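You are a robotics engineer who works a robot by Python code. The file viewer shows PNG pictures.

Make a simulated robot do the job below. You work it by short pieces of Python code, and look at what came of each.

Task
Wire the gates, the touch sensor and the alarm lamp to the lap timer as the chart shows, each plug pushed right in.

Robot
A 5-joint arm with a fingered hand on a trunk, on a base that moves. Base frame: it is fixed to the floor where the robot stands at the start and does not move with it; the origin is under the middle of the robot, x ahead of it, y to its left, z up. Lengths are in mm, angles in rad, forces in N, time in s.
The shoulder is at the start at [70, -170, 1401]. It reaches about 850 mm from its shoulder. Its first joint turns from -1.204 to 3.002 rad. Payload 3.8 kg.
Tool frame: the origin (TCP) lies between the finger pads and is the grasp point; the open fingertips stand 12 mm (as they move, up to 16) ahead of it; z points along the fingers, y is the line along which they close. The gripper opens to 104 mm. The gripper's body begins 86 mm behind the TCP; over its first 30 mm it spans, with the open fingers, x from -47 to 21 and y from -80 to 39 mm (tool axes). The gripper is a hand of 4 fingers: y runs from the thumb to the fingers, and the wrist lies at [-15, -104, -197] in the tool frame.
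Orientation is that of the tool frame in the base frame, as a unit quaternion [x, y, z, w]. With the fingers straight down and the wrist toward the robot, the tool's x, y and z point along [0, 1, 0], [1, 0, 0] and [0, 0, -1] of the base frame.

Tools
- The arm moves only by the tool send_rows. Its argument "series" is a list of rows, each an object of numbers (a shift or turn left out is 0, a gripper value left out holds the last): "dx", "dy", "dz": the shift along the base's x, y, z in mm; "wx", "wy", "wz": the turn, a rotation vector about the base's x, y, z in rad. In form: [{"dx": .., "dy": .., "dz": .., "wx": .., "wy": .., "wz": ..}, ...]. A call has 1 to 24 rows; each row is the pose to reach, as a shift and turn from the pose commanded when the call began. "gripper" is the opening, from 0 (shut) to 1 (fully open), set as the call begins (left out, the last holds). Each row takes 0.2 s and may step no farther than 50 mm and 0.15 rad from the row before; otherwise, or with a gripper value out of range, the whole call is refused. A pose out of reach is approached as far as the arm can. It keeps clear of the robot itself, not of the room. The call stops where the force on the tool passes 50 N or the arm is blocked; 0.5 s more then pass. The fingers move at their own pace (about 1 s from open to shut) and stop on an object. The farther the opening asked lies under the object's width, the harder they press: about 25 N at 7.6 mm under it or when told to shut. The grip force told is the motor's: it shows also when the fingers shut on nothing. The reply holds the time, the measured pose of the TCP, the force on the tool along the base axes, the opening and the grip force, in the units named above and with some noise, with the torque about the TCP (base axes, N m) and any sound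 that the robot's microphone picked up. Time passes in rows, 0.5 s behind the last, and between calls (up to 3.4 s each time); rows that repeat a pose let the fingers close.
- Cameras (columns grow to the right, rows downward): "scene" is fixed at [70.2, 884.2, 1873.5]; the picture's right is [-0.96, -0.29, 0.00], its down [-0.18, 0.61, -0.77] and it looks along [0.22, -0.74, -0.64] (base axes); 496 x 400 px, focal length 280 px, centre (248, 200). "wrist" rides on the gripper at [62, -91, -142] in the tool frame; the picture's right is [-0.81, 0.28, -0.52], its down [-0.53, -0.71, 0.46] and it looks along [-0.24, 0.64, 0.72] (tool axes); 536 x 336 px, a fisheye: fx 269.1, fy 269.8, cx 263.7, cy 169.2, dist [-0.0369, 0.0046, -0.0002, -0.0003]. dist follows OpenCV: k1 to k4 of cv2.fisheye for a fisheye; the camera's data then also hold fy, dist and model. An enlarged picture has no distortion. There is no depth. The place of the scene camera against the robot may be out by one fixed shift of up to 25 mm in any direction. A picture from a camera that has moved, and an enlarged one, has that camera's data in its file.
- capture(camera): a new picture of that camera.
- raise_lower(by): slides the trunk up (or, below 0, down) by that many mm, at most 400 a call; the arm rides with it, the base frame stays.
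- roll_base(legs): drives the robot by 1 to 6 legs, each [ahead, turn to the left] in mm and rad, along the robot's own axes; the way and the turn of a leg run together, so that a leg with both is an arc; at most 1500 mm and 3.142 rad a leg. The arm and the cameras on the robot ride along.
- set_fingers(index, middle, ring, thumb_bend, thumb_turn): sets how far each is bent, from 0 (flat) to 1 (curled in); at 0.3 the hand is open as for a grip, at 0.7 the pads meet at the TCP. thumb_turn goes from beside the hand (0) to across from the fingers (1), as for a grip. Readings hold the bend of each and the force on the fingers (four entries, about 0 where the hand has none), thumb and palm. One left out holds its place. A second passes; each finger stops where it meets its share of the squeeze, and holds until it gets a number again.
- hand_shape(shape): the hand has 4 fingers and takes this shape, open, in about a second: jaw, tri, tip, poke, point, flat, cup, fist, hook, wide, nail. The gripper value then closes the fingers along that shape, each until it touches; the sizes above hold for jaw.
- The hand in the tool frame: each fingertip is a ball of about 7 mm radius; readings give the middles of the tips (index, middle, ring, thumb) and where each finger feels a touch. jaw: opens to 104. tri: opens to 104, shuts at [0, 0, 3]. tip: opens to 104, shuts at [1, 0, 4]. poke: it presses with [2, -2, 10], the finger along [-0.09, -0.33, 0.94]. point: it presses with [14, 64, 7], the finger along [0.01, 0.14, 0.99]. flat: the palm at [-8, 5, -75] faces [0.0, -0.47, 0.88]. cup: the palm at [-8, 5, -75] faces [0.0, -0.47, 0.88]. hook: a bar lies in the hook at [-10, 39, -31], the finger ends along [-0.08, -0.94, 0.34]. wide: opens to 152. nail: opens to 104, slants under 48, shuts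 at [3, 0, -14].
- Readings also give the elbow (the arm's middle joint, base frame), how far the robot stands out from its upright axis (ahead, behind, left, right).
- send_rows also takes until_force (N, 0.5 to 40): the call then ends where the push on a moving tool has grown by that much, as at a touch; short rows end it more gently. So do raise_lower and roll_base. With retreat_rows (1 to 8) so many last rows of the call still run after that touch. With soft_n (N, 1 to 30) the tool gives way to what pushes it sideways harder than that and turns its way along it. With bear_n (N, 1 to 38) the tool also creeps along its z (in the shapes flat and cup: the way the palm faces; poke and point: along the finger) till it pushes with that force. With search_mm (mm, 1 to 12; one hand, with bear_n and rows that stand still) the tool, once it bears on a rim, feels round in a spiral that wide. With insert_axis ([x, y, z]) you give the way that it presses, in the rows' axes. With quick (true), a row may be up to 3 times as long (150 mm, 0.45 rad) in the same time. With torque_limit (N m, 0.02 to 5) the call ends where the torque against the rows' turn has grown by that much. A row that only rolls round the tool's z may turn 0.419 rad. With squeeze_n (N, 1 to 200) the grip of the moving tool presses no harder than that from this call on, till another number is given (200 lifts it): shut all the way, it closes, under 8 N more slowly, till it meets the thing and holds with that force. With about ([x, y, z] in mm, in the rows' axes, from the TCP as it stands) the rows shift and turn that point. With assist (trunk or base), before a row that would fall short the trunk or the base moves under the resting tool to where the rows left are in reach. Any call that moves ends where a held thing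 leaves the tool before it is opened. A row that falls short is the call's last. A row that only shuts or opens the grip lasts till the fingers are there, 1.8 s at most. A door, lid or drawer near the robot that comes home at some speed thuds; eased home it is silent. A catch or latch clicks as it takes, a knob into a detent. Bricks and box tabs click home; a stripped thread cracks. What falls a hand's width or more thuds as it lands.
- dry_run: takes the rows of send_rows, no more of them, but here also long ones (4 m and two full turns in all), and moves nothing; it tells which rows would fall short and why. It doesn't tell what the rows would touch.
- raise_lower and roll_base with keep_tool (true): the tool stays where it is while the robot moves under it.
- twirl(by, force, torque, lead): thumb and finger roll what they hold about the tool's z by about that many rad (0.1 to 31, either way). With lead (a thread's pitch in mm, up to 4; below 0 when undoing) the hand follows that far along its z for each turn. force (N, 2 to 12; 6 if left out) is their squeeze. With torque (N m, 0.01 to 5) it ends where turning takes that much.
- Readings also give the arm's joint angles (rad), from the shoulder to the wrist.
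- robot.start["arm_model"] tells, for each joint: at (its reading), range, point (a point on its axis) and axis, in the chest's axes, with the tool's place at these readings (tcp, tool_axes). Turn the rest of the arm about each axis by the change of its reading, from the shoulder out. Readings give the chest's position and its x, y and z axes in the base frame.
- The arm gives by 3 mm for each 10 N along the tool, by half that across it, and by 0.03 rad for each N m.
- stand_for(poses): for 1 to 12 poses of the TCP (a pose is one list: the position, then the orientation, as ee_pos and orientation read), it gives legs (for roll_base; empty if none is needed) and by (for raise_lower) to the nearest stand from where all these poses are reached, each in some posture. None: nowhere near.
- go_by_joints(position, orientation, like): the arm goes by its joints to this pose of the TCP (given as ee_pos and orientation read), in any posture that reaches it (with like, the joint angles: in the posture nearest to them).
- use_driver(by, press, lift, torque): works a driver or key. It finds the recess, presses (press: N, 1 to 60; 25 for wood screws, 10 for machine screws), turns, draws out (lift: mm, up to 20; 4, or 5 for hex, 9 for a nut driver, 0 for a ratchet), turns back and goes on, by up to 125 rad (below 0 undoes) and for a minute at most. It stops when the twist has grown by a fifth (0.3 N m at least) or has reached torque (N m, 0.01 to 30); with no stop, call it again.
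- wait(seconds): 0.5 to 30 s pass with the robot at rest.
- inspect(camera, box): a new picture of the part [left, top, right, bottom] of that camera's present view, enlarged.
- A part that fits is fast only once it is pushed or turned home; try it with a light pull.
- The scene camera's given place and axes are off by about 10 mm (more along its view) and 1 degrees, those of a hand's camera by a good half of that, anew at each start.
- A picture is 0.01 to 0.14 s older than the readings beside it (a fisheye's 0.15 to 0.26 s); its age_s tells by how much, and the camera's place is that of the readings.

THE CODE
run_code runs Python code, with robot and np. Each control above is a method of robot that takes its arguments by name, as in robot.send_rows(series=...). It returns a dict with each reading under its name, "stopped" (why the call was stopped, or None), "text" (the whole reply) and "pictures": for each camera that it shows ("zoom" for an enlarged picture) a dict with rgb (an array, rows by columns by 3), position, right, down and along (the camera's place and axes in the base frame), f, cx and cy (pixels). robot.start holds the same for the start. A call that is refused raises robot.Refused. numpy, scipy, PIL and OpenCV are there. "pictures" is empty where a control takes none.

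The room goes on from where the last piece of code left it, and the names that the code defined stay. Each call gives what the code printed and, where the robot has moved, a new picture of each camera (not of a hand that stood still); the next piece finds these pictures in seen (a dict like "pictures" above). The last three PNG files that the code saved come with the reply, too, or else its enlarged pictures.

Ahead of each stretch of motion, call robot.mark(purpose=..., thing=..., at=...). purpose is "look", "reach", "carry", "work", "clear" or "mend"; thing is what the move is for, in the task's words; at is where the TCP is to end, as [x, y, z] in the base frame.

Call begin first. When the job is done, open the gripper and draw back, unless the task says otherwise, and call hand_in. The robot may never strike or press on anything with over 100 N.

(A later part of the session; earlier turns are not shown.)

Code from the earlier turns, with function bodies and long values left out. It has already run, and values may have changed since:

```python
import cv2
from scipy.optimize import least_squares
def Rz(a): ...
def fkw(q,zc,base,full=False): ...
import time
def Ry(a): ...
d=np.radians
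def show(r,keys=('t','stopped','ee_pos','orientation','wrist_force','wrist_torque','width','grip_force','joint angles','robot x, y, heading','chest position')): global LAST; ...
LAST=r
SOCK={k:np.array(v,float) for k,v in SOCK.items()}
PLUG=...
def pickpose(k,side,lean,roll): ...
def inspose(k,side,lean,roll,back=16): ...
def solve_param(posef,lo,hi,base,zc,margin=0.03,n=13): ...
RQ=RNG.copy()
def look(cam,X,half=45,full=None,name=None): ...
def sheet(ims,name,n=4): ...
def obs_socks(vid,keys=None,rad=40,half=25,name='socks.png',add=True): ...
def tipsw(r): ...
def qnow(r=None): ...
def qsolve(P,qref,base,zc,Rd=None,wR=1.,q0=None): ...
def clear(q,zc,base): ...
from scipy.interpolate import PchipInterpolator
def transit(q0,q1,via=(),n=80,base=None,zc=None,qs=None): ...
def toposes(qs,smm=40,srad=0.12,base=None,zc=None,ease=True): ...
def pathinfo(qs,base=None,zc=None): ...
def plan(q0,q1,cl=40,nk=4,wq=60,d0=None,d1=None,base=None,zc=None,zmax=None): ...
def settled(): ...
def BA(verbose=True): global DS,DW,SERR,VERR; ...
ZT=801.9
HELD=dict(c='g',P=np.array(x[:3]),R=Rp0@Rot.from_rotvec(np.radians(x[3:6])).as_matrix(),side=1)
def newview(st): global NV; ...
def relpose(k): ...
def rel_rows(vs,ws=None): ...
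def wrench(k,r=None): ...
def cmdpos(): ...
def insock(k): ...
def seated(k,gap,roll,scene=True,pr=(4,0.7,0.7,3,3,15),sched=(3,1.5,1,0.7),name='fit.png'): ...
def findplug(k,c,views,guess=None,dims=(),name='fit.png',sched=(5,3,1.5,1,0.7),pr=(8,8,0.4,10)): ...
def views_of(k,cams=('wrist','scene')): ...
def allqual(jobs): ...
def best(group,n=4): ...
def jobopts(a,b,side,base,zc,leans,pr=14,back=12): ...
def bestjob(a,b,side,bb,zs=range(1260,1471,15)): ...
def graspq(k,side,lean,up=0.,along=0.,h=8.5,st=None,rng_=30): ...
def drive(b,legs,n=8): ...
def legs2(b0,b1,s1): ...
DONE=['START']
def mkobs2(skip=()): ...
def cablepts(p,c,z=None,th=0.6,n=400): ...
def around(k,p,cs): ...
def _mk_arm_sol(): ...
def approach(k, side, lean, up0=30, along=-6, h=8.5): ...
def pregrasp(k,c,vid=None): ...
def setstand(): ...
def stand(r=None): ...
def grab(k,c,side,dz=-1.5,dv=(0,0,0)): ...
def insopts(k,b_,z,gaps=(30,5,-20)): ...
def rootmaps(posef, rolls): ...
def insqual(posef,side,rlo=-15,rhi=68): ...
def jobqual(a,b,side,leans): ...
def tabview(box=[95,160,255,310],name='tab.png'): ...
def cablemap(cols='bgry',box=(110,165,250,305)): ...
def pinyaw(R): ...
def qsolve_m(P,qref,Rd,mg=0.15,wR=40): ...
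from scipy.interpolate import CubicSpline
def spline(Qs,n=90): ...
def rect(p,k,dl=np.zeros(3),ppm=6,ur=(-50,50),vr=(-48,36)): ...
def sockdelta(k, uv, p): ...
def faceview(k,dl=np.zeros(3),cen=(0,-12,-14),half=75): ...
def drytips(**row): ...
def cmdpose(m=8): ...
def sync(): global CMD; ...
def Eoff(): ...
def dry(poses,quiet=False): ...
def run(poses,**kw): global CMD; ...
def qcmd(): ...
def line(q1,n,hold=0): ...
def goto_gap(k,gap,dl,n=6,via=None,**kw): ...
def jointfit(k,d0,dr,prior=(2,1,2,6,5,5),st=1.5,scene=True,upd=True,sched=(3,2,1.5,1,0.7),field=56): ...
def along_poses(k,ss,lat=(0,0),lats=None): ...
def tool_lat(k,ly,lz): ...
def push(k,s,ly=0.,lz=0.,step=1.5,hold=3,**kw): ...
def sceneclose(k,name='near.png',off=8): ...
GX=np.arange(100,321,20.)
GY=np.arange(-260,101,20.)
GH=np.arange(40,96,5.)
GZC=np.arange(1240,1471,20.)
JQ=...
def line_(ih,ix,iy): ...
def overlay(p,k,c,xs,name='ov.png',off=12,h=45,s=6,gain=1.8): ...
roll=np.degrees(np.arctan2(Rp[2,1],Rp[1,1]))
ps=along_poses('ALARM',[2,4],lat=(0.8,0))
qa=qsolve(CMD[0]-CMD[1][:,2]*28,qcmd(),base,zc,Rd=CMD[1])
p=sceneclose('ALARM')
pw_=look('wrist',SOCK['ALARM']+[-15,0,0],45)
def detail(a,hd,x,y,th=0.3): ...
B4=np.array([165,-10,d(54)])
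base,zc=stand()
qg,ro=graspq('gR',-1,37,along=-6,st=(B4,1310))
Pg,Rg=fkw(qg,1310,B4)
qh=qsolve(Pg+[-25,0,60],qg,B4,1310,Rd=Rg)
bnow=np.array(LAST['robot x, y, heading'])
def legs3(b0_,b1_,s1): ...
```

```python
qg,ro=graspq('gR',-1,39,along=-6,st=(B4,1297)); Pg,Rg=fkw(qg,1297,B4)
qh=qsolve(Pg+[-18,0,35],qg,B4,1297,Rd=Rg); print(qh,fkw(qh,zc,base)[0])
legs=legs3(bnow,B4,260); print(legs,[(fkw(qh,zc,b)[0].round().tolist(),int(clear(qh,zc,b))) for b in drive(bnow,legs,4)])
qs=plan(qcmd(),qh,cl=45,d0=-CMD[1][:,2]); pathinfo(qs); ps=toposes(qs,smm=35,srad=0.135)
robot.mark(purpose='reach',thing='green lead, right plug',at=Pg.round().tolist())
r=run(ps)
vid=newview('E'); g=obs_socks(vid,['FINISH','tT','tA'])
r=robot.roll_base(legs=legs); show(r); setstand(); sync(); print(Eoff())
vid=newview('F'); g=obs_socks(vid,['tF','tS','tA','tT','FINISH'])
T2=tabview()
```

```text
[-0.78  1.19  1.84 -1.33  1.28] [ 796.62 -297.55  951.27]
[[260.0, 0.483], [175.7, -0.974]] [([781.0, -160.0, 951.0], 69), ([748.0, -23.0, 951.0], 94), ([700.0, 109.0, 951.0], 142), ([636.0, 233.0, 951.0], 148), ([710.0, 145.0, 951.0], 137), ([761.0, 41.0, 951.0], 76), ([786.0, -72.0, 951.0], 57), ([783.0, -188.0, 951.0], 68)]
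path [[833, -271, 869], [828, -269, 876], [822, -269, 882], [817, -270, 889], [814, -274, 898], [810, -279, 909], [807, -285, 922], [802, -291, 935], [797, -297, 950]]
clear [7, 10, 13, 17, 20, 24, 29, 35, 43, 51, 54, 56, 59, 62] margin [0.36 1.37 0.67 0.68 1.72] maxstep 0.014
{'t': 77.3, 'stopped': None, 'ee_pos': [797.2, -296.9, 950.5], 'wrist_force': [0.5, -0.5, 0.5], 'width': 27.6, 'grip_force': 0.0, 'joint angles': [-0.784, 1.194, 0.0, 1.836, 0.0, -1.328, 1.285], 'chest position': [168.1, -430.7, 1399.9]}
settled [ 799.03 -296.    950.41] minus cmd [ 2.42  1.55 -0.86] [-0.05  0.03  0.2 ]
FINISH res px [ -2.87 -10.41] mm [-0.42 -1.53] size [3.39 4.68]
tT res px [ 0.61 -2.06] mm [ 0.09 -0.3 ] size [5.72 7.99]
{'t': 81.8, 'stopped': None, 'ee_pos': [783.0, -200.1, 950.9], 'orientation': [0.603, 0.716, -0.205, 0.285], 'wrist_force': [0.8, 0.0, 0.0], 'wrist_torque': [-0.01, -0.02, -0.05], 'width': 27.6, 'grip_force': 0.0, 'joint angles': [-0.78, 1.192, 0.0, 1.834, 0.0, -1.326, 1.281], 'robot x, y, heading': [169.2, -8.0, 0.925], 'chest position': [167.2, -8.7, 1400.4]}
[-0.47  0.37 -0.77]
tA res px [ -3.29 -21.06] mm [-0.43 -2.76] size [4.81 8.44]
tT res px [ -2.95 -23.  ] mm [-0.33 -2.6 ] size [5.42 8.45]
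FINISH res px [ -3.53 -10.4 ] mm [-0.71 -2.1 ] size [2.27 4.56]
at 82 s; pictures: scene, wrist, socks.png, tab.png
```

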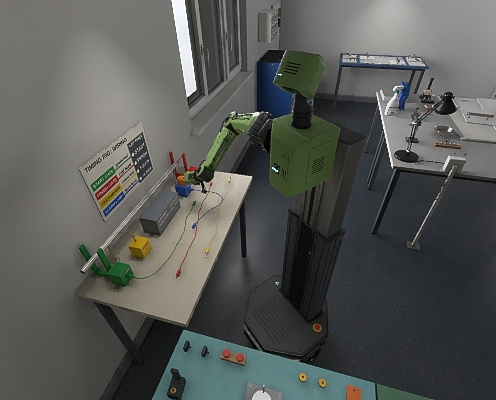

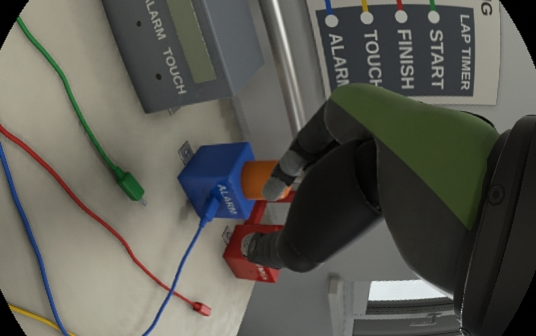

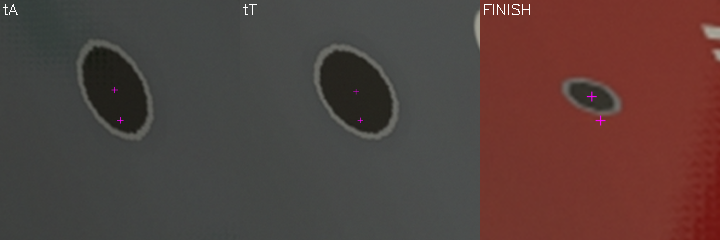

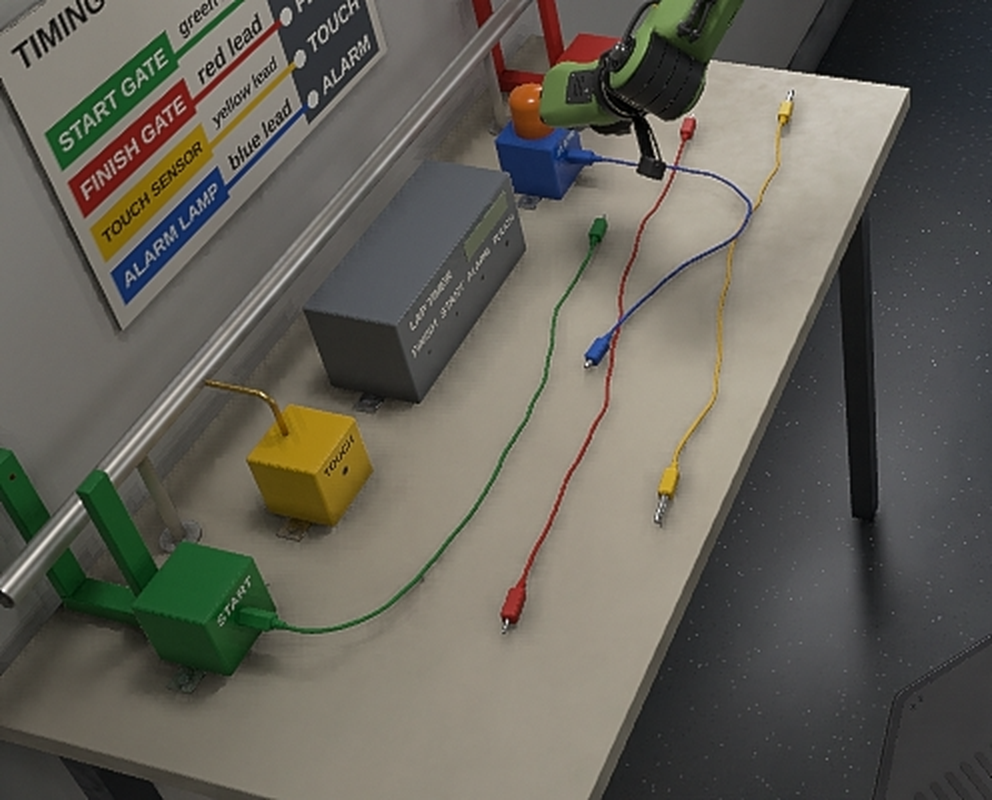

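```python
s=BA(); PSI=d(2.65); NORM={k:PSI for k in SOCK}; OB=mkobs2()
vs=views_of('gR'); vs[0]['vid']=vid; x,D=findplug('gR','g',vs,name='f1.png')
pb=look('wrist',SOCK['ALARM']+[-10,0,0],24); pb['vid']=vid; overlay(pb,'ALARM','b',[None,[0,0,0,0,0,-8],[2,0,0,0,0,-8]],'ov2.png')
base,zc=stand()
for z in (1285,1297,1310): print(z,graspq('gR',-1,39,along=-6,st=(base,z))[1],[[(round(t),float(np.minimum(q-RQ[:,0],RQ[:,1]-q).min().round(2))) for t,q in solve_param(lambda r:inspose('tS',-1,39,r,b_),-35,30,base,z)] for b_ in (70,40,12,4)])
print([int(clear(qnow(),z,base)) for z in (1400,1350,1295)])
```

```text
cost 36.1 n 243 max 1.9 DS [-0.47 -1.74 -0.03] [-17.71  -2.6  -10.43] DW [-0.68 -0.67  0.32] [3.73 1.52 7.07] sd [0.13 0.11 0.1 ] [0.62 0.61 0.53]
START [840.4 370.8 841.6]; TOUCHs [848.1 211.1 841.5]; tF [855.7  54.8 841.5]; tS [858.4  -1.2 841.5]; tA [861.  -57.2 841.4]; tT [ 863.5 -113.2  841.3]; ALARM [ 871.6 -268.8  841.4]; FINISH [ 878.3 -428.   841.5]
{'A': [-0.2, -0.1, -1.6], 'B': [-3.8, -4.6, -0.1], 'C': [0.7, -2.6, -0.3], 'D': [1.8, -0.8, -1.1], 'E': [0.6, -0.2, 0.3], 'F': [0.0, 0.0, 0.0]}
timer yaw 2.66 56.03
fit [ 801.45 -194.3   808.6   -79.01] sd [0.24 0.24 0.36 0.24] med 0.15 225
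1285 0.9303027723783641 [[(-10, 0.37)], [(-4, 0.44)], [(6, 0.55)], [(9, 0.59)]]
1297 -0.7055674596396696 [[(-6, 0.41)], [(0, 0.49)], [(11, 0.6)], [(16, 0.66)]]
1310 -2.423195697122205 [[(-3, 0.45)], [(5, 0.54)], [(19, 0.68)], [(30, 0.63)]]
[72, 48, 43]
at 82 s; pictures: f1.png, ov2.png
```

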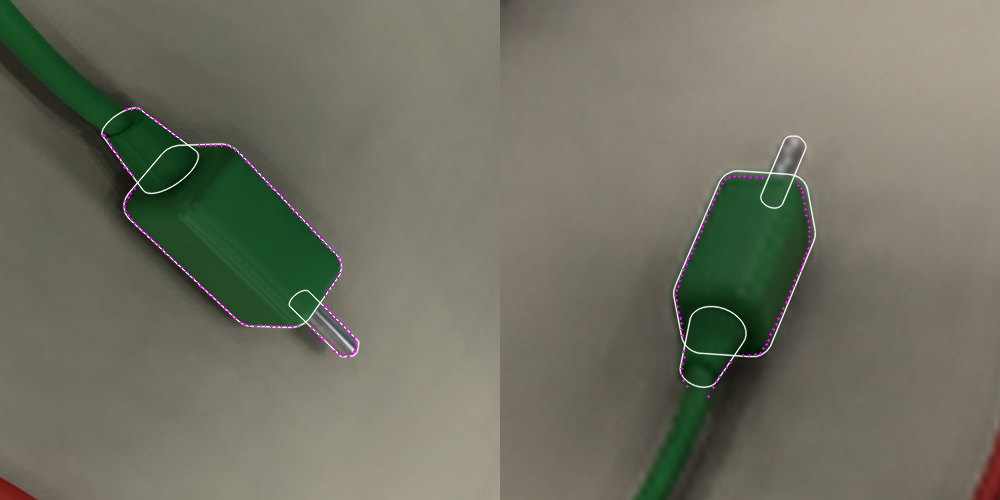

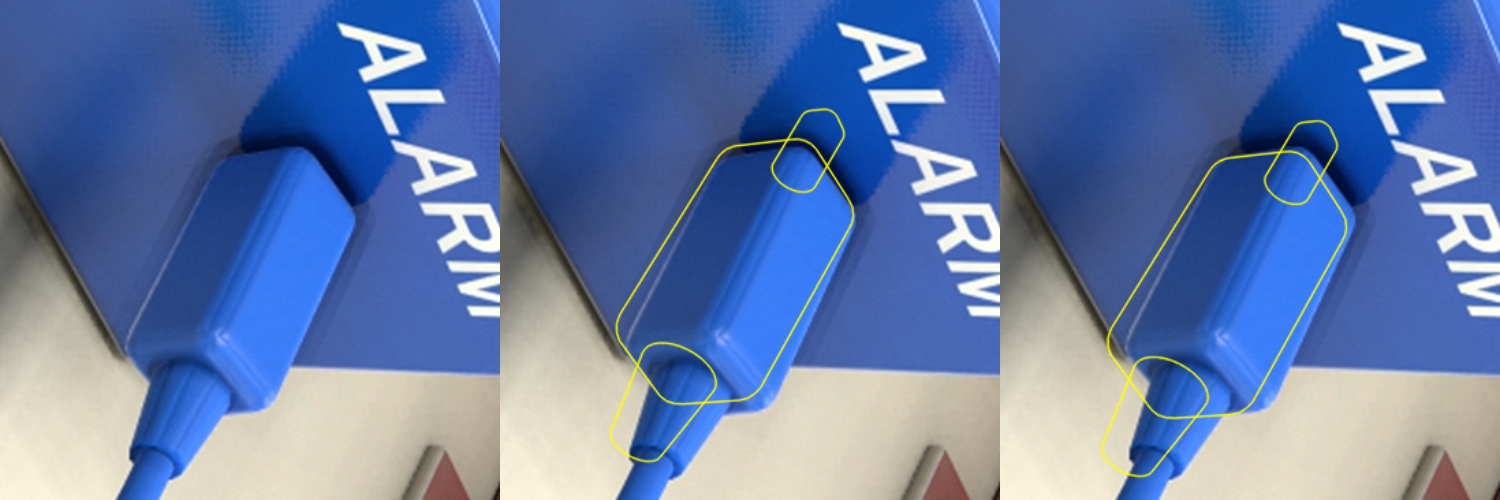

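```python
r=robot.raise_lower(by=-110); show(r); sync(); base,zc=stand(); print(Eoff(),CMD[0]-fkw(qnow(),zc,base)[0])
def shiftplug(k,e):
    PLUG['_']=(np.array(PLUG[k][0])-e[:2],PLUG[k][1]); return '_'
def descent(k,side,lean,ups,along=-6,h=8.5):
    base,zc=stand(); e=Eoff(); kk=shiftplug(k,e); return [fkw(graspq(kk,side,lean,up=u-e[2],along=along,h=h)[0],zc,base) for u in ups]
q1,ro=graspq('gR',-1,39,up=14,along=-6); print(ro); qs=transit(qcmd(),q1); pathinfo(qs)
r=run(toposes(qs,smm=15,srad=0.06))
vid=newview('F'); g=obs_socks(vid,['tF','tS','tA','tT','FINISH'])
x=pregrasp('gR','g')
```

```text
{'t': 83.4, 'stopped': None, 'ee_pos': [782.7, -199.3, 841.1], 'orientation': [0.603, 0.716, -0.205, 0.285], 'wrist_force': [-0.3, -0.1, -0.6], 'wrist_torque': [-0.04, 0.0, 0.0], 'width': 27.6, 'grip_force': 0.1, 'joint angles': [-0.784, 1.194, 0.0, 1.838, 0.0, -1.33, 1.285], 'robot x, y, heading': [169.2, -8.0, 0.927], 'chest position': [168.4, -9.6, 1290.8]}
[ 1.34  2.04 -0.06] [ 1.41 -1.53 -0.81]
2.086807395348715
clear [38, 37, 36, 35, 34, 33, 32, 31, 31, 30, 28, 27, 26, 25, 25] margin [0.37 1.37 0.68 0.69 1.71] maxstep 0.002
{'t': 84.4, 'stopped': None, 'ee_pos': [798.9, -185.8, 828.4], 'wrist_force': [0.1, -0.5, 0.5], 'width': 27.6, 'grip_force': 0.0, 'joint angles': [-0.649, 1.1, 0.0, 1.752, 0.0, -1.276, 1.143], 'chest position': [167.7, -7.8, 1292.3]}
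settled [ 799.5  -186.39  826.38] minus cmd [-0.29 -0.28 -1.  ] [-0.28  0.15 -0.15]
tT res px [-8.18  9.31] mm [-0.71  0.81] size [6.87 7.43]
FINISH res px [-13.41 -10.03] mm [-2.36 -1.76] size [2.2  4.78]
fit [ 803.28 -194.78  807.42  -79.02] sd [0.64 0.66 0.5  0.52] med 0.3 92
plug in tool [ 5.1   1.51 20.4 ]
at 84 s; pictures: scene, wrist, socks.png, fit.png
```

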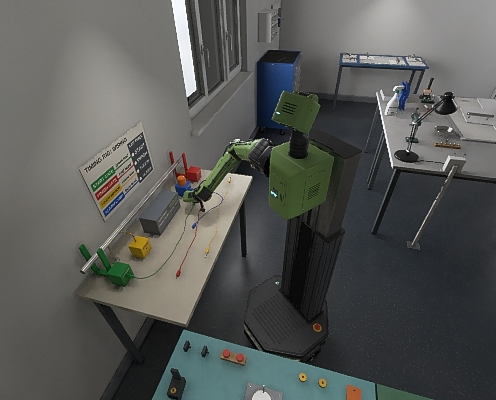

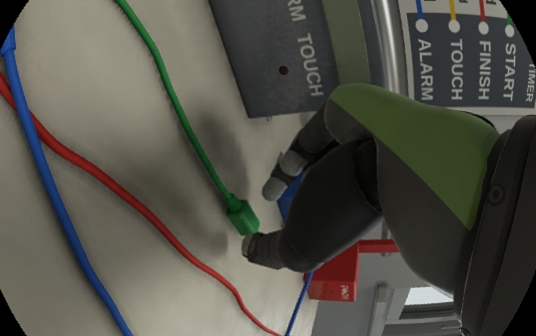

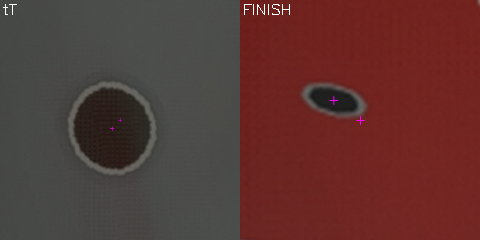

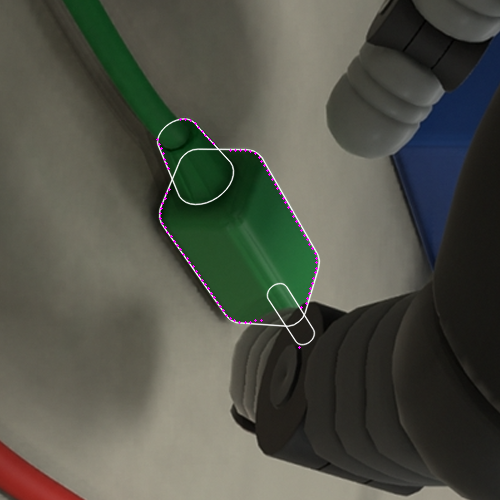

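```python
PLUG['gR']=([802.6,-194.5],-79.0)
r=run(descent('gR',-1,39,[10,6,3,1,-1,-2.5],along=-6),until_force=1.8); print(np.array(tipsw(r))[[0,3]],r['finger forces'])
def grab(k,c,side,dz=-0.8):
    Pa,Ra=CMD; v=np.array([0,0,dz])
    r=run([(Pa+v*t,Ra) for t in (0.3,0.7,1,1,1)],gripper=0.0)
    if r['grip_force']<15: r=run([CMD],gripper=0.0)
    print(r['fingertips'],r.get('touch'),r['finger forces'])
    Pt,Rt=settled(); xy,yaw=PLUG[k]
    HELD.update(c=c,side=side,P=Rt.T@(np.r_[xy,ZT+6.95]-Pt),R=Rt.T@Rz(d(yaw)))
x=pregrasp('gR','g'); 
if abs(x[0]-settled()[0][0])<6:
    grab('gR','g',-1)
    dl,views=jointfit('tS',np.zeros(3),np.zeros(3),prior=(2,2,1.5,8,4,6),scene=False)
```

```text
{'t': 85.9, 'stopped': None, 'ee_pos': [801.0, -185.4, 811.3], 'wrist_force': [0.2, -0.2, 0.8], 'width': 27.6, 'grip_force': 0.1, 'joint angles': [-0.583, 1.037, 0.0, 1.686, 0.0, -1.234, 1.044], 'chest position': [167.6, -7.7, 1292.3]}
settled [ 802.49 -185.18  810.48] minus cmd [ 1.15  0.83 -1.41] [0.07 0.03 0.15]
[[ 821.01 -183.05  807.99]
 [ 779.76 -191.44  809.  ]] [0.0, 0.0, 0.0, 0.1, 0.5, 0.0]
fit [ 801.39 -192.81  807.93  -80.41] sd [0.89 0.79 0.59 0.75] med 0.3 72
plug in tool [-4.06 -2.56  6.56]
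{'t': 87.6, 'stopped': None, 'ee_pos': [803.0, -186.6, 811.7], 'wrist_force': [0.5, -0.2, 2.4], 'width': 8.9, 'grip_force': 25.3, 'joint angles': [-0.579, 1.035, 0.0, 1.682, 0.0, -1.232, 1.042], 'chest position': [167.3, -7.6, 1292.3]}
settled [ 803.32 -186.48  810.79] minus cmd [ 1.98 -0.48 -0.29] [ 0.09 -0.09  0.14]
[[0.7, 13.1, 4.0], [-8.5, -3.9, -53.0], [-24.7, -6.8, -60.6], [-0.5, -10.6, 1.2]] [[-0.3, 10.3, 3.8], None, None, [-0.6, -5.3, 3.3]] [25.4, 0.0, 0.1, 0.0, 22.4, 0.0]
fit [-4.5  -0.44  4.42 -6.22  0.51 -0.13  0.  ] sd [0.58 0.91 1.2  3.46 1.65 2.04 1.5 ] med 0.11 43
delta [0. 0. 0.] tip rel [ -59.61 -217.65  -31.53] yaw,pitch [-83.21  -0.51] held [-4.5  -0.44  4.42] [-0.77 -0.03  0.63] touch [[-0.3, 10.3, 3.8], None, None, [-0.6, -5.3, 3.3]]
at 88 s; pictures: scene, wrist, fit.png
```

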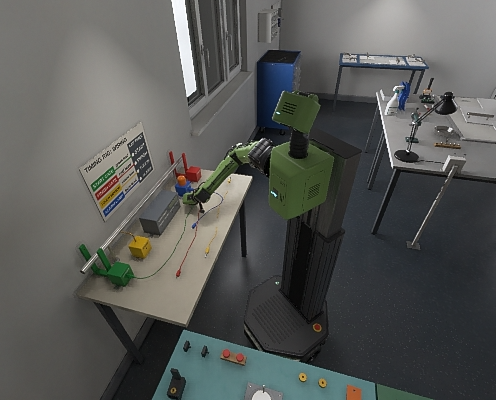

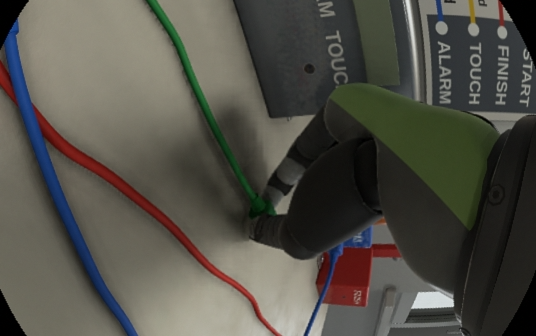

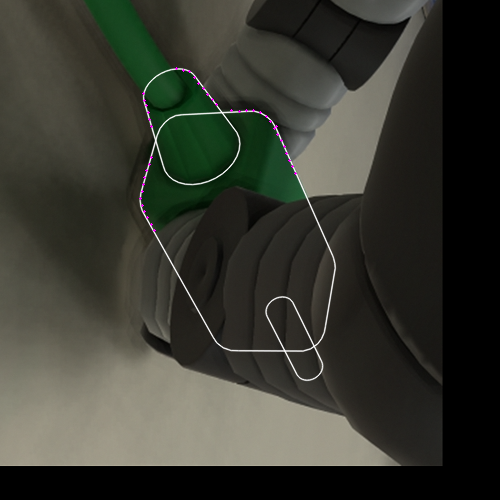

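```python
def simcable(X0,ends,EIw=1.5e5,mu=0.6,h=10.,fixA=True):
    # X0: nodes; the first two stay (if fixA), the last two follow 'ends' [(p,dir to the pin)]
    X=X0.copy(); N=len(X); D2=np.diff(np.eye(N),2,axis=0); KB=np.kron(D2.T@D2*EIw/h**3,np.eye(3)); ks=3e3; kc=300.; zt=ZT+2; out=[]
    free=np.ones((N,3),bool); free[-2:]=False
    if fixA: free[:2]=False
    fr=free.ravel(); wt=np.full(N,h)
    if not fixA: wt[:2]=200
    for p,a in ends:
        Xp=X.copy(); Nn=np.maximum(zt-X[:,2],0)*kc; X[-1]=p+a*h; X[-2]=p
        for it in range(25):
            g_=(KB@X.ravel()).reshape(N,3); H=KB.copy(); g_[:,2]+=wt
            e=np.diff(X,axis=0); L=np.linalg.norm(e,axis=1); t=e/L[:,None]; f=ks*(L-h); g_[1:]+=f[:,None]*t; g_[:-1]-=f[:,None]*t
            Hb=ks*t[:,:,None]*t[:,None,:]+np.maximum(f/L,0)[:,None,None]*(np.eye(3)-t[:,:,None]*t[:,None,:]); H4=H.reshape(N,3,N,3); i=np.arange(N-1)
            H4[i,:,i,:]+=Hb;H4[i+1,:,i+1,:]+=Hb;H4[i,:,i+1,:]-=Hb;H4[i+1,:,i,:]-=Hb
            pen=np.maximum(zt-X[:,2],0); g_[:,2]-=kc*pen; j=np.arange(N); H4[j,2,j,2]+=kc*(X[:,2]<zt+0.05)
            u=(X-Xp)[:,:2]; c=mu*Nn/np.sqrt((u**2).sum(1)+0.03**2); g_[:,:2]+=c[:,None]*u; H4[j,0,j,0]+=c; H4[j,1,j,1]+=c
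            g_+=0.3*(X-Xp); H+=np.eye(3*N)*0.6
            dx=np.linalg.solve(H[np.ix_(fr,fr)],-g_.ravel()[fr]); m=abs(dx).max(); X.ravel()[fr]+=dx*min(1,2/m)
            if m<0.02: break
        out.append(X.copy())
    return out
def resample(P,h=10.):
    f=CubicSpline(np.r_[0,np.cumsum(np.linalg.norm(np.diff(P,axis=0),axis=1))],P); Y=f(np.linspace(0,f.x[-1],2000)); s=np.r_[0,np.cumsum(np.linalg.norm(np.diff(Y,axis=0),axis=1))]
    n=int(round(s[-1]/h)); return np.array([np.interp(np.linspace(0,s[-1],n+1),s,Y[:,i]) for i in range(3)]).T
def endpath(keys,step=4):
    K=np.array(keys,float); s=np.r_[0,np.cumsum(np.linalg.norm(np.diff(K,axis=0)*[1,1,1,1.2,1.2],axis=1))]; f=PchipInterpolator(s,K); o=[]
    for k in f(np.linspace(0,s[-1],int(s[-1]/step))):
        a=Rz(d(k[3]))@Ry(d(-k[4]))[:,0]; o.append((k[:3]-a*25,a))
    return o
def drawsim(sims,name='sim.png',marks=()):
    ims=[]
    for sm in sims:
        im=np.full((330,800,3),235,'uint8')
        for y in range(-300,400,100): cv2.line(im,(420-y,0),(420-y,330),(200,200,200)); cv2.putText(im,str(y),(422-y,325),0,0.4,(0,0,0))
        for x_ in range(600,900,50): cv2.line(im,(0,880-x_),(800,880-x_),(200,200,200)); cv2.putText(im,str(x_),(0,878-x_),0,0.4,(0,0,0))
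        for X in sm[::max(1,len(sm)//8)]+[sm[-1]]:
            last=X is sm[-1]
            for a,b in zip(X[:-1],X[1:]): cv2.line(im,(int(420-a[1]),int(880-a[0])),(int(420-b[1]),int(880-b[0])),((0,120,0) if a[2]<ZT+16 else (0,220,0)) if last else ((150,150,150) if a[2]<ZT+16 else (205,205,240)),2 if last else 1)
        for m in marks: cv2.circle(im,(int(420-m[1]),int(880-m[0])),14,(255,0,0),1)
        ims.append(im)
    sheet(ims,name,2)
G0=resample(np.array([[811,369,841.5],[801,368.5,841],[770,355,830],[748,300,808],[738,200,804],[744,100,804],[752,25,804],[790,-70,804],[793,-130,805],[797,-170,809],[799,-180,809.]])); print(len(G0))
st_=[802,-194,809,-79,0]; en=[818,-3,842,2.7,0]; pre=[790,-4,882,2.7,0]
paths={'direct':[st_,[795,-180,860,-70,0],[790,-90,880,-25,0],pre,en],
'over110':[st_,[798,-170,880,-79,5],[795,-30,950,-70,15],[790,90,930,-30,10],[790,110,890,0,0],pre,en],
'over170':[st_,[798,-160,890,-79,5],[795,0,980,-70,15],[780,150,950,-35,10],[780,170,885,-10,0],[790,60,880,-5,0],pre,en],
'over110low':[st_,[798,-170,860,-75,5],[795,-30,900,-50,5],[790,100,890,-10,0],pre,en]}
t=time.time(); sims=[simcable(G0,endpath(v)) for v in paths.values()]; print(time.time()-t)
drawsim(sims,marks=[(717,-24),(648,273)])
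```

```text
61
8.511882543563843
at 88 s; pictures: sim.png
```

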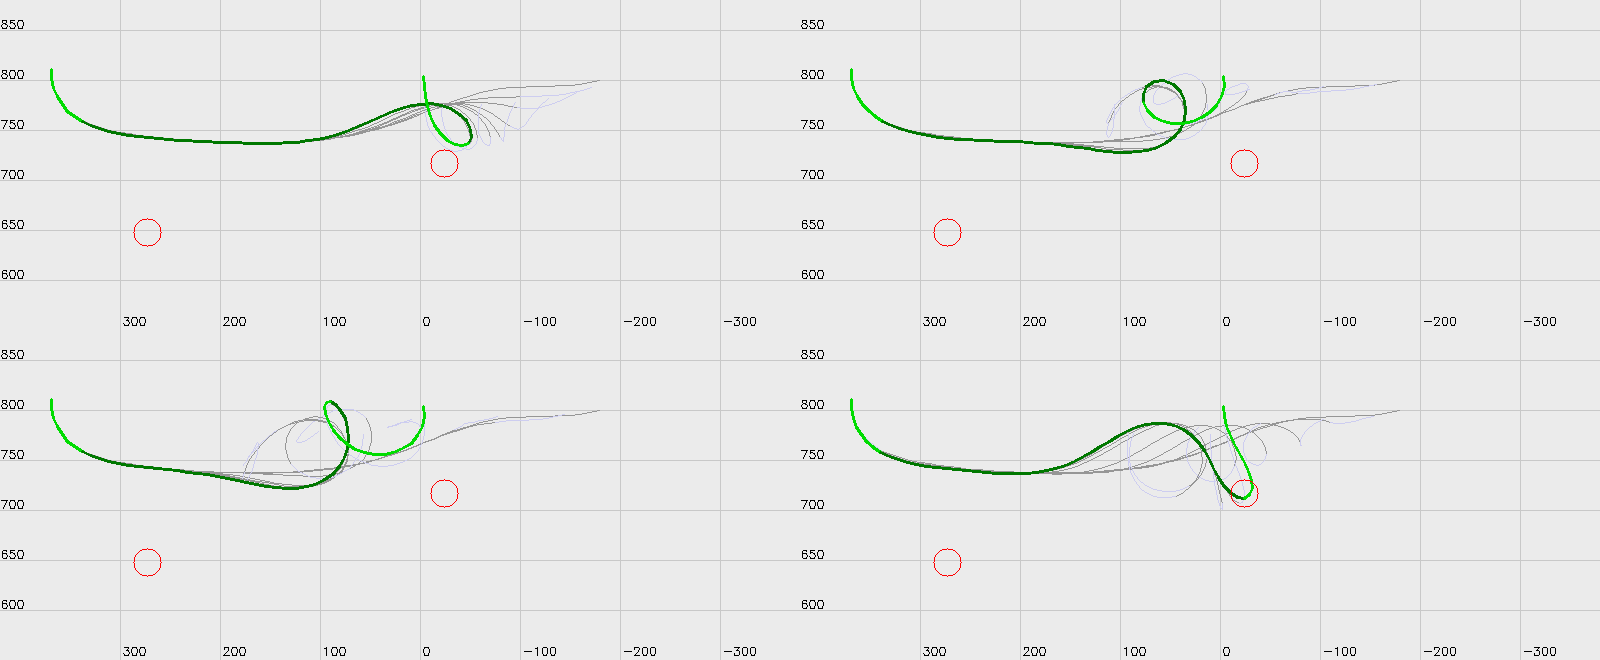

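```python
CM=cablemap()
Bl=resample(np.array([[720,-25,808],[722,-45,806],[728,-90,804],[728,-200,804],[735,-300,806],[745,-380,835],[750,-440,868],[751,-470,872.]])); print(len(Bl))
kb=[[753,-492,872,-81,2],[771,-456,874,-50,12],[794,-374,878,-25,7],[815,-270,886,3,0],[857,-270,842,2.7,0]]
sims=[simcable(Bl,endpath(kb),EIw=e,mu=m,fixA=False) for e,m in ((1.5e5,0.6),(4e5,0.6),(4e5,0.3),(1e6,0.5))]
def drawsim(sims,name='sim.png',marks=(),pts=None,y0=420):
    ims=[]
    for sm in sims:
        im=np.full((330,800,3),235,'uint8')
        for y in range(-600,500,100): cv2.line(im,(y0-y,0),(y0-y,330),(200,200,200)); cv2.putText(im,str(y),(y0+2-y,325),0,0.4,(0,0,0))
        for x_ in range(600,900,50): cv2.line(im,(0,880-x_),(800,880-x_),(200,200,200)); cv2.putText(im,str(x_),(0,878-x_),0,0.4,(0,0,0))
        if pts is not None:
            for P in pts[::5]: cv2.circle(im,(int(y0-P[1]),int(880-P[0])),0,(230,80,80),-1)
        for X in sm[::max(1,len(sm)//8)]+[sm[-1]]:
            last=X is sm[-1]
            for a,b in zip(X[:-1],X[1:]): cv2.line(im,(int(y0-a[1]),int(880-a[0])),(int(y0-b[1]),int(880-b[0])),((0,120,0) if a[2]<ZT+16 else (0,220,0)) if last else ((150,150,150) if a[2]<ZT+16 else (205,205,240)),2 if last else 1)
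        for m in marks: cv2.circle(im,(int(y0-m[1]),int(880-m[0])),14,(255,0,0),1)
        ims.append(im)
    sheet(ims,name,2)
drawsim(sims,pts=CM['b'],y0=200)
```

```text
47
at 88 s; pictures: map.png, sim.png
```

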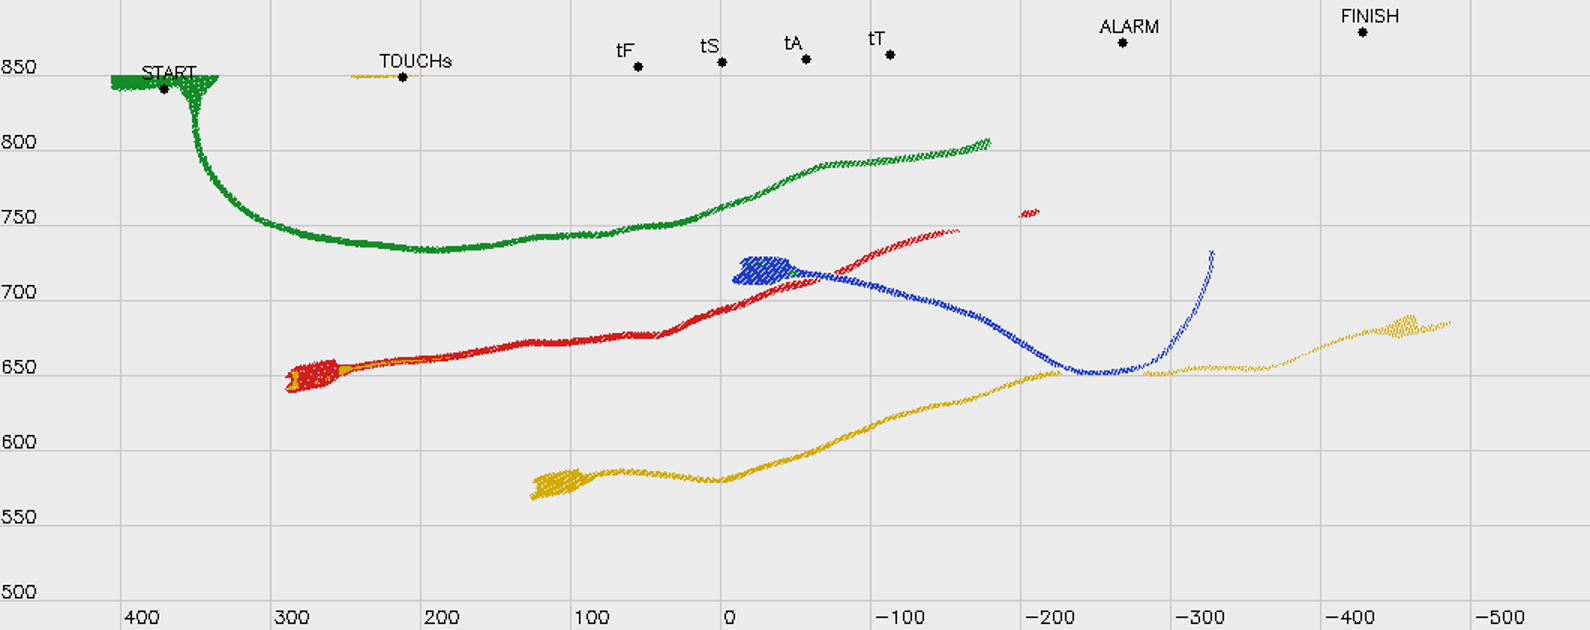

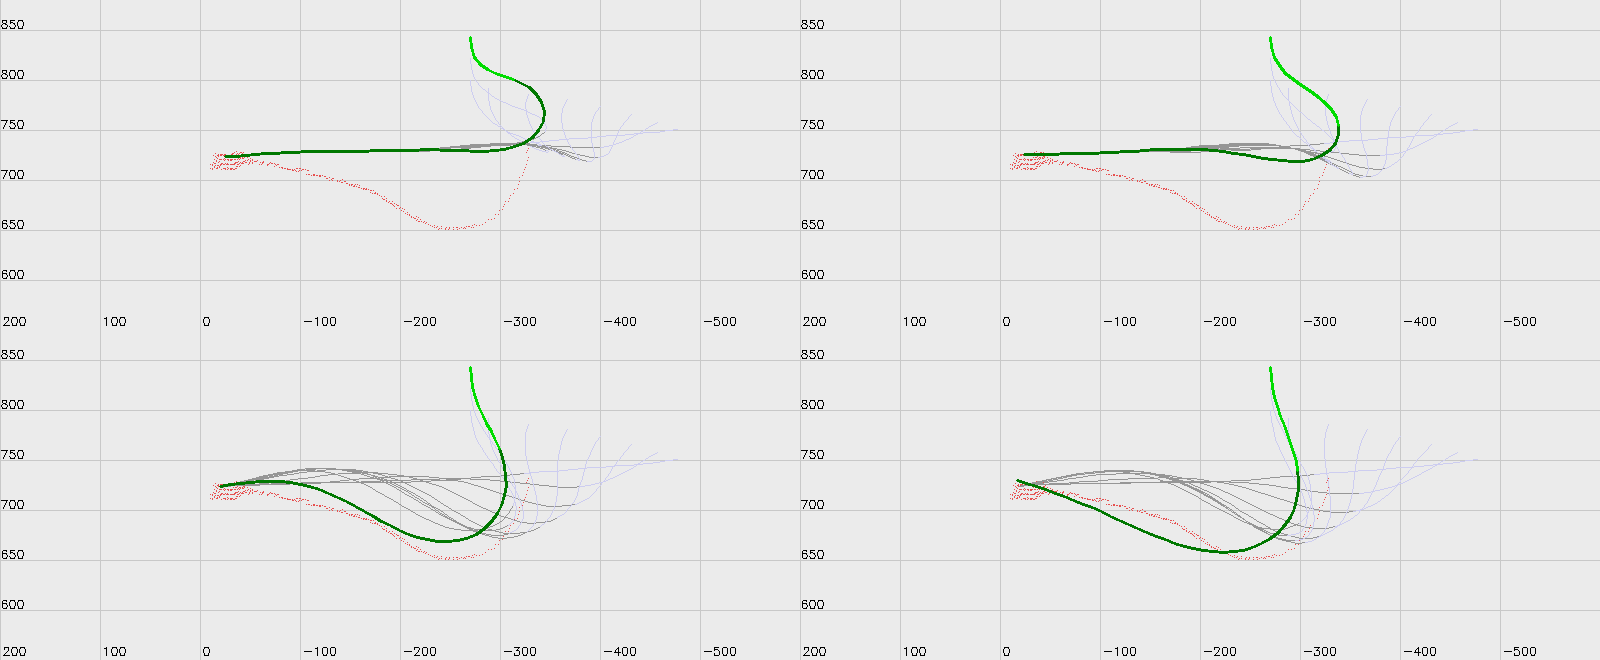

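```python
import inspect as _insp, types
names=[n for n,v in globals().items() if isinstance(v,types.FunctionType) and not n.startswith('_')]
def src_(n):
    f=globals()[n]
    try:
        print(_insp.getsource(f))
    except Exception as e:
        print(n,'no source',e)
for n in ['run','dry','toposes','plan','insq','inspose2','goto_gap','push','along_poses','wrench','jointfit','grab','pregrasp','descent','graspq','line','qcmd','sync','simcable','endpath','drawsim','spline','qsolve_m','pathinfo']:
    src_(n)
```

```text
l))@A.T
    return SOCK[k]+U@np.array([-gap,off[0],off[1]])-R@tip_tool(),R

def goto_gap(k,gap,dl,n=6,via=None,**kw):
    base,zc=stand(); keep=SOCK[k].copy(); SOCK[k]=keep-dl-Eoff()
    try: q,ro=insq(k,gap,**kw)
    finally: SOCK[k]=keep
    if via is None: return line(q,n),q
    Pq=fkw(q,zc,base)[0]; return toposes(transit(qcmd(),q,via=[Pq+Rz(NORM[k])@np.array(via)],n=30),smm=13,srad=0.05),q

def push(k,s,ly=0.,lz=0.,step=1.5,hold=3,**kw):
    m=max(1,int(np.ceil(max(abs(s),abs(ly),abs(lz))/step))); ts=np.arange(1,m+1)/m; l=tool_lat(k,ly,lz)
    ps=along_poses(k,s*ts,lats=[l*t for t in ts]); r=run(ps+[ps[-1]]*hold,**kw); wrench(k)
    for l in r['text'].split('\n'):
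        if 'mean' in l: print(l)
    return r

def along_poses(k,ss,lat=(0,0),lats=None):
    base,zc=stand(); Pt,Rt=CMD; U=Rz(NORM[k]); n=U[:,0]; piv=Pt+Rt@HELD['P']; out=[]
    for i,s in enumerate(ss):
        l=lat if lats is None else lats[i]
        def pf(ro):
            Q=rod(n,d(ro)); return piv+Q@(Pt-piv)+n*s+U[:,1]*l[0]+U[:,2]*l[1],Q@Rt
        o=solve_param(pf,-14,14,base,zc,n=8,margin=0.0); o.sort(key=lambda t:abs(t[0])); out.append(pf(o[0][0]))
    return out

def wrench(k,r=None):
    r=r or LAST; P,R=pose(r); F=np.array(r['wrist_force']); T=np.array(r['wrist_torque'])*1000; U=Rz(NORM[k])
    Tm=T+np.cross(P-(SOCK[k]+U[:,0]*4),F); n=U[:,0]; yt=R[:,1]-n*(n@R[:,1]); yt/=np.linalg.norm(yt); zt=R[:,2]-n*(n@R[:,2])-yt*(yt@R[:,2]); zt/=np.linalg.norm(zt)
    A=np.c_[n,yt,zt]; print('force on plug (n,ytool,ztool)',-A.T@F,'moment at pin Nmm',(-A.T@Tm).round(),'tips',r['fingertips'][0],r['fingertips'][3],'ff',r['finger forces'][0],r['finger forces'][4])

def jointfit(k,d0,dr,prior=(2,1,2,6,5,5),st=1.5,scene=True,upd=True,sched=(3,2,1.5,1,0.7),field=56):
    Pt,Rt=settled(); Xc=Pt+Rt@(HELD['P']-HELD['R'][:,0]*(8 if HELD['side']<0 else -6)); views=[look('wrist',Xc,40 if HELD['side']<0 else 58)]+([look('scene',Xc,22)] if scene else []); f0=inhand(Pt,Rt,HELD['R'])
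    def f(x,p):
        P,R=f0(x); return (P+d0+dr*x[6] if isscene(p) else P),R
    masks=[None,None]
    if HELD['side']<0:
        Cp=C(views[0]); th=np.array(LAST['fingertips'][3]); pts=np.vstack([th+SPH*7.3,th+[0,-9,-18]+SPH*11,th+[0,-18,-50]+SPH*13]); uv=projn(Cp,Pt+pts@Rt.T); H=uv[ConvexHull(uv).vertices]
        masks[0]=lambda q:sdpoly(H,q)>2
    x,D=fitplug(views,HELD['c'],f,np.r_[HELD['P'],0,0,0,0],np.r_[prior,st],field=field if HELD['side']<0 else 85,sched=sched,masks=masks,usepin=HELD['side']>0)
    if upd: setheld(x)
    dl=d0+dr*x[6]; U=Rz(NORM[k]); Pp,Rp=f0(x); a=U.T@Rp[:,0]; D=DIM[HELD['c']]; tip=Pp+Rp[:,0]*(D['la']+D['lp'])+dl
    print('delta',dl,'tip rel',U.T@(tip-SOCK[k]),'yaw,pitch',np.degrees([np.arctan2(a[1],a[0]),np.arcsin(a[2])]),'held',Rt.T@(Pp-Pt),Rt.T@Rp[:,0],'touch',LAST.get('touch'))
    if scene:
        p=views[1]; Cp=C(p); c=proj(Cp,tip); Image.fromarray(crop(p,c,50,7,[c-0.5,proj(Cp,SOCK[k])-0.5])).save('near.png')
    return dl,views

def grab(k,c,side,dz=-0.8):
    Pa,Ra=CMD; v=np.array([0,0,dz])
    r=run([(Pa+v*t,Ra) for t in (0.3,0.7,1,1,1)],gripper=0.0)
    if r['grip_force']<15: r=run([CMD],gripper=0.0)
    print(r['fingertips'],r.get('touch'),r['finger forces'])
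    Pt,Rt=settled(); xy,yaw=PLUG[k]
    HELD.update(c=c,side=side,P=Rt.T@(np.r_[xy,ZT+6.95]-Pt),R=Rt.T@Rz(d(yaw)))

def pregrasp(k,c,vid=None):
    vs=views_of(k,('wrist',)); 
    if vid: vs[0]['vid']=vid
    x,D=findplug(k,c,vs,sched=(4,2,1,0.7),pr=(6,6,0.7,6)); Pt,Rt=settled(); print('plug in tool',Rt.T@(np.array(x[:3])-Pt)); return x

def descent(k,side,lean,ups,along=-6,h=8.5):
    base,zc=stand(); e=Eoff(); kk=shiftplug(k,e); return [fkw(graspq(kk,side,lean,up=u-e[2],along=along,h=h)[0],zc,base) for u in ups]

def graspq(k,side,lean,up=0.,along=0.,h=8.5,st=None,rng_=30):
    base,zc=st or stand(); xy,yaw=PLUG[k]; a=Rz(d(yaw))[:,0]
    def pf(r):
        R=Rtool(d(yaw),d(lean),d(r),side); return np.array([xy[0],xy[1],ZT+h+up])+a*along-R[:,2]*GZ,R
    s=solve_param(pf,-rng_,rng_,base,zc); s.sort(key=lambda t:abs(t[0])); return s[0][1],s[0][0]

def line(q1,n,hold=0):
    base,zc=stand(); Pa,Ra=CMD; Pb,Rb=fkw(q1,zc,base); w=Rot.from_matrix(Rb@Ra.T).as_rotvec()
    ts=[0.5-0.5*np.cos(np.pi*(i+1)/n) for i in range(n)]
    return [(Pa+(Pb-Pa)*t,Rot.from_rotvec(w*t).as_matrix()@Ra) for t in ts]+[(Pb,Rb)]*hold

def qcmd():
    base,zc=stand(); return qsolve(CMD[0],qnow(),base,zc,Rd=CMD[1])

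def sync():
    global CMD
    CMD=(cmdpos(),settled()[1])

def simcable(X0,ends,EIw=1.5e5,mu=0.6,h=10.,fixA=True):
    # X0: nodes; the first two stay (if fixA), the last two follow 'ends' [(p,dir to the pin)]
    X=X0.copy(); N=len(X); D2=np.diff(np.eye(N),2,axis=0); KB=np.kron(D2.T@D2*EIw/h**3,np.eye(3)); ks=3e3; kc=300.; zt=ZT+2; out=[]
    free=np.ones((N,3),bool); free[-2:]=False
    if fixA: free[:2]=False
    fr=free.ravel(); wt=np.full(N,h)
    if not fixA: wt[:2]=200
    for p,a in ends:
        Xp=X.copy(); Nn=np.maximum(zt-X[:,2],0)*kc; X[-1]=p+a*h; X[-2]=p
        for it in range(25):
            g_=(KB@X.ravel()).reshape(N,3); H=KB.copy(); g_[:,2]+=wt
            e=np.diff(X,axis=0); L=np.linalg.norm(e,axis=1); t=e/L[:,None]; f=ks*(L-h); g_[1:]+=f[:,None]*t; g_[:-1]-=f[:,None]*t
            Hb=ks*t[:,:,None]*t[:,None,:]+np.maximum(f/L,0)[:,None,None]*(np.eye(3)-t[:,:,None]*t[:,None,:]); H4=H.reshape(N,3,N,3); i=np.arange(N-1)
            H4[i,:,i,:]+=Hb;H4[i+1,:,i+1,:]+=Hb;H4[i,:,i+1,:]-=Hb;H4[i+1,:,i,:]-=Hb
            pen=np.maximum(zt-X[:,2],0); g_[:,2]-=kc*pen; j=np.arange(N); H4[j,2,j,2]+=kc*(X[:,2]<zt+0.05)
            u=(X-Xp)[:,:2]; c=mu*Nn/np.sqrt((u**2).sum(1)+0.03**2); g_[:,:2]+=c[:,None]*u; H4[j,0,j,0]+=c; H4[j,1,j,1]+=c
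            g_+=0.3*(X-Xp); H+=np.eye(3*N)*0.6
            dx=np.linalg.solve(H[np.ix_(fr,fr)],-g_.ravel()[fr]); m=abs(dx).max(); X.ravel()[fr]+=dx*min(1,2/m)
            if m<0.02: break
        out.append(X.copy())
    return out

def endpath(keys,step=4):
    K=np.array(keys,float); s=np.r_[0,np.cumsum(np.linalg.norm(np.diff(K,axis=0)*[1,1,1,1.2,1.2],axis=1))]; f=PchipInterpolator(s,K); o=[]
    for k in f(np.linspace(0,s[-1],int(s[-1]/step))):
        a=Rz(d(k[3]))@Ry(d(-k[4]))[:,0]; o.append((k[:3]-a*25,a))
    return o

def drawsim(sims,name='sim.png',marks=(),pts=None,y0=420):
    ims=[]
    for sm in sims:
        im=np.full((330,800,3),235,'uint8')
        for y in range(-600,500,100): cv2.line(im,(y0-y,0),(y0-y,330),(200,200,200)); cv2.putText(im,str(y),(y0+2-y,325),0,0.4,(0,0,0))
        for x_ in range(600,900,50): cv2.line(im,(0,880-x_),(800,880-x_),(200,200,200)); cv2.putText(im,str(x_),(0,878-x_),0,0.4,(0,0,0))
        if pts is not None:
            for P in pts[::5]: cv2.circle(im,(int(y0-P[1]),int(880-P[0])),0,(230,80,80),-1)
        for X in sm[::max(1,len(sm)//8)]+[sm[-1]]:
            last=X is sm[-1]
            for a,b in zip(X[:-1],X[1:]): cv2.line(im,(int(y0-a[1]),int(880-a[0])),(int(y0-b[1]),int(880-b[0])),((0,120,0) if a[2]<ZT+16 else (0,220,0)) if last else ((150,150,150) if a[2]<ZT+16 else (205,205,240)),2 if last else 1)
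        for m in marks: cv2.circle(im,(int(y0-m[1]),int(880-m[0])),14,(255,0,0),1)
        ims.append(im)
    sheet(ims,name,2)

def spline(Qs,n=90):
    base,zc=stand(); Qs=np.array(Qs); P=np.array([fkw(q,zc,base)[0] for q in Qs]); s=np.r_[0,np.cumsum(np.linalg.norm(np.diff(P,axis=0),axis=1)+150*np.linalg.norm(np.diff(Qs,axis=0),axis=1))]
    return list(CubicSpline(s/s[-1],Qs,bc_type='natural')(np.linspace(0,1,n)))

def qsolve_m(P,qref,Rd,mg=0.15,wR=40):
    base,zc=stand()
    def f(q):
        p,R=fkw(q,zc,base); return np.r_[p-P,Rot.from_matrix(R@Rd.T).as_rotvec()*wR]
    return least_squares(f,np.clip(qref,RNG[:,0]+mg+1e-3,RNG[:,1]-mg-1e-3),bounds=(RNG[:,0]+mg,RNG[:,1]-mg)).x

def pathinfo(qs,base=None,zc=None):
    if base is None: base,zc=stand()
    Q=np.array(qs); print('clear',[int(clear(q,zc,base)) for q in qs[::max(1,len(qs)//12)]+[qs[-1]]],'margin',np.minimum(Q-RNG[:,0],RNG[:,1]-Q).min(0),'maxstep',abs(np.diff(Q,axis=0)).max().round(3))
at 88 s; pictures: none, as the robot has not moved
```

```python
tabview()
CM=cablemap()
import time
t0=time.time()
sims=[simcable(G0,endpath(v),8e5,0.4) for v in paths.values()]
print(time.time()-t0)
drawsim(sims,marks=[(717,-24),(648,273),(577,110)],pts=CM['r'])
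```

```text
11.162958860397339
at 88 s; pictures: tab.png, map.png, sim.png
```

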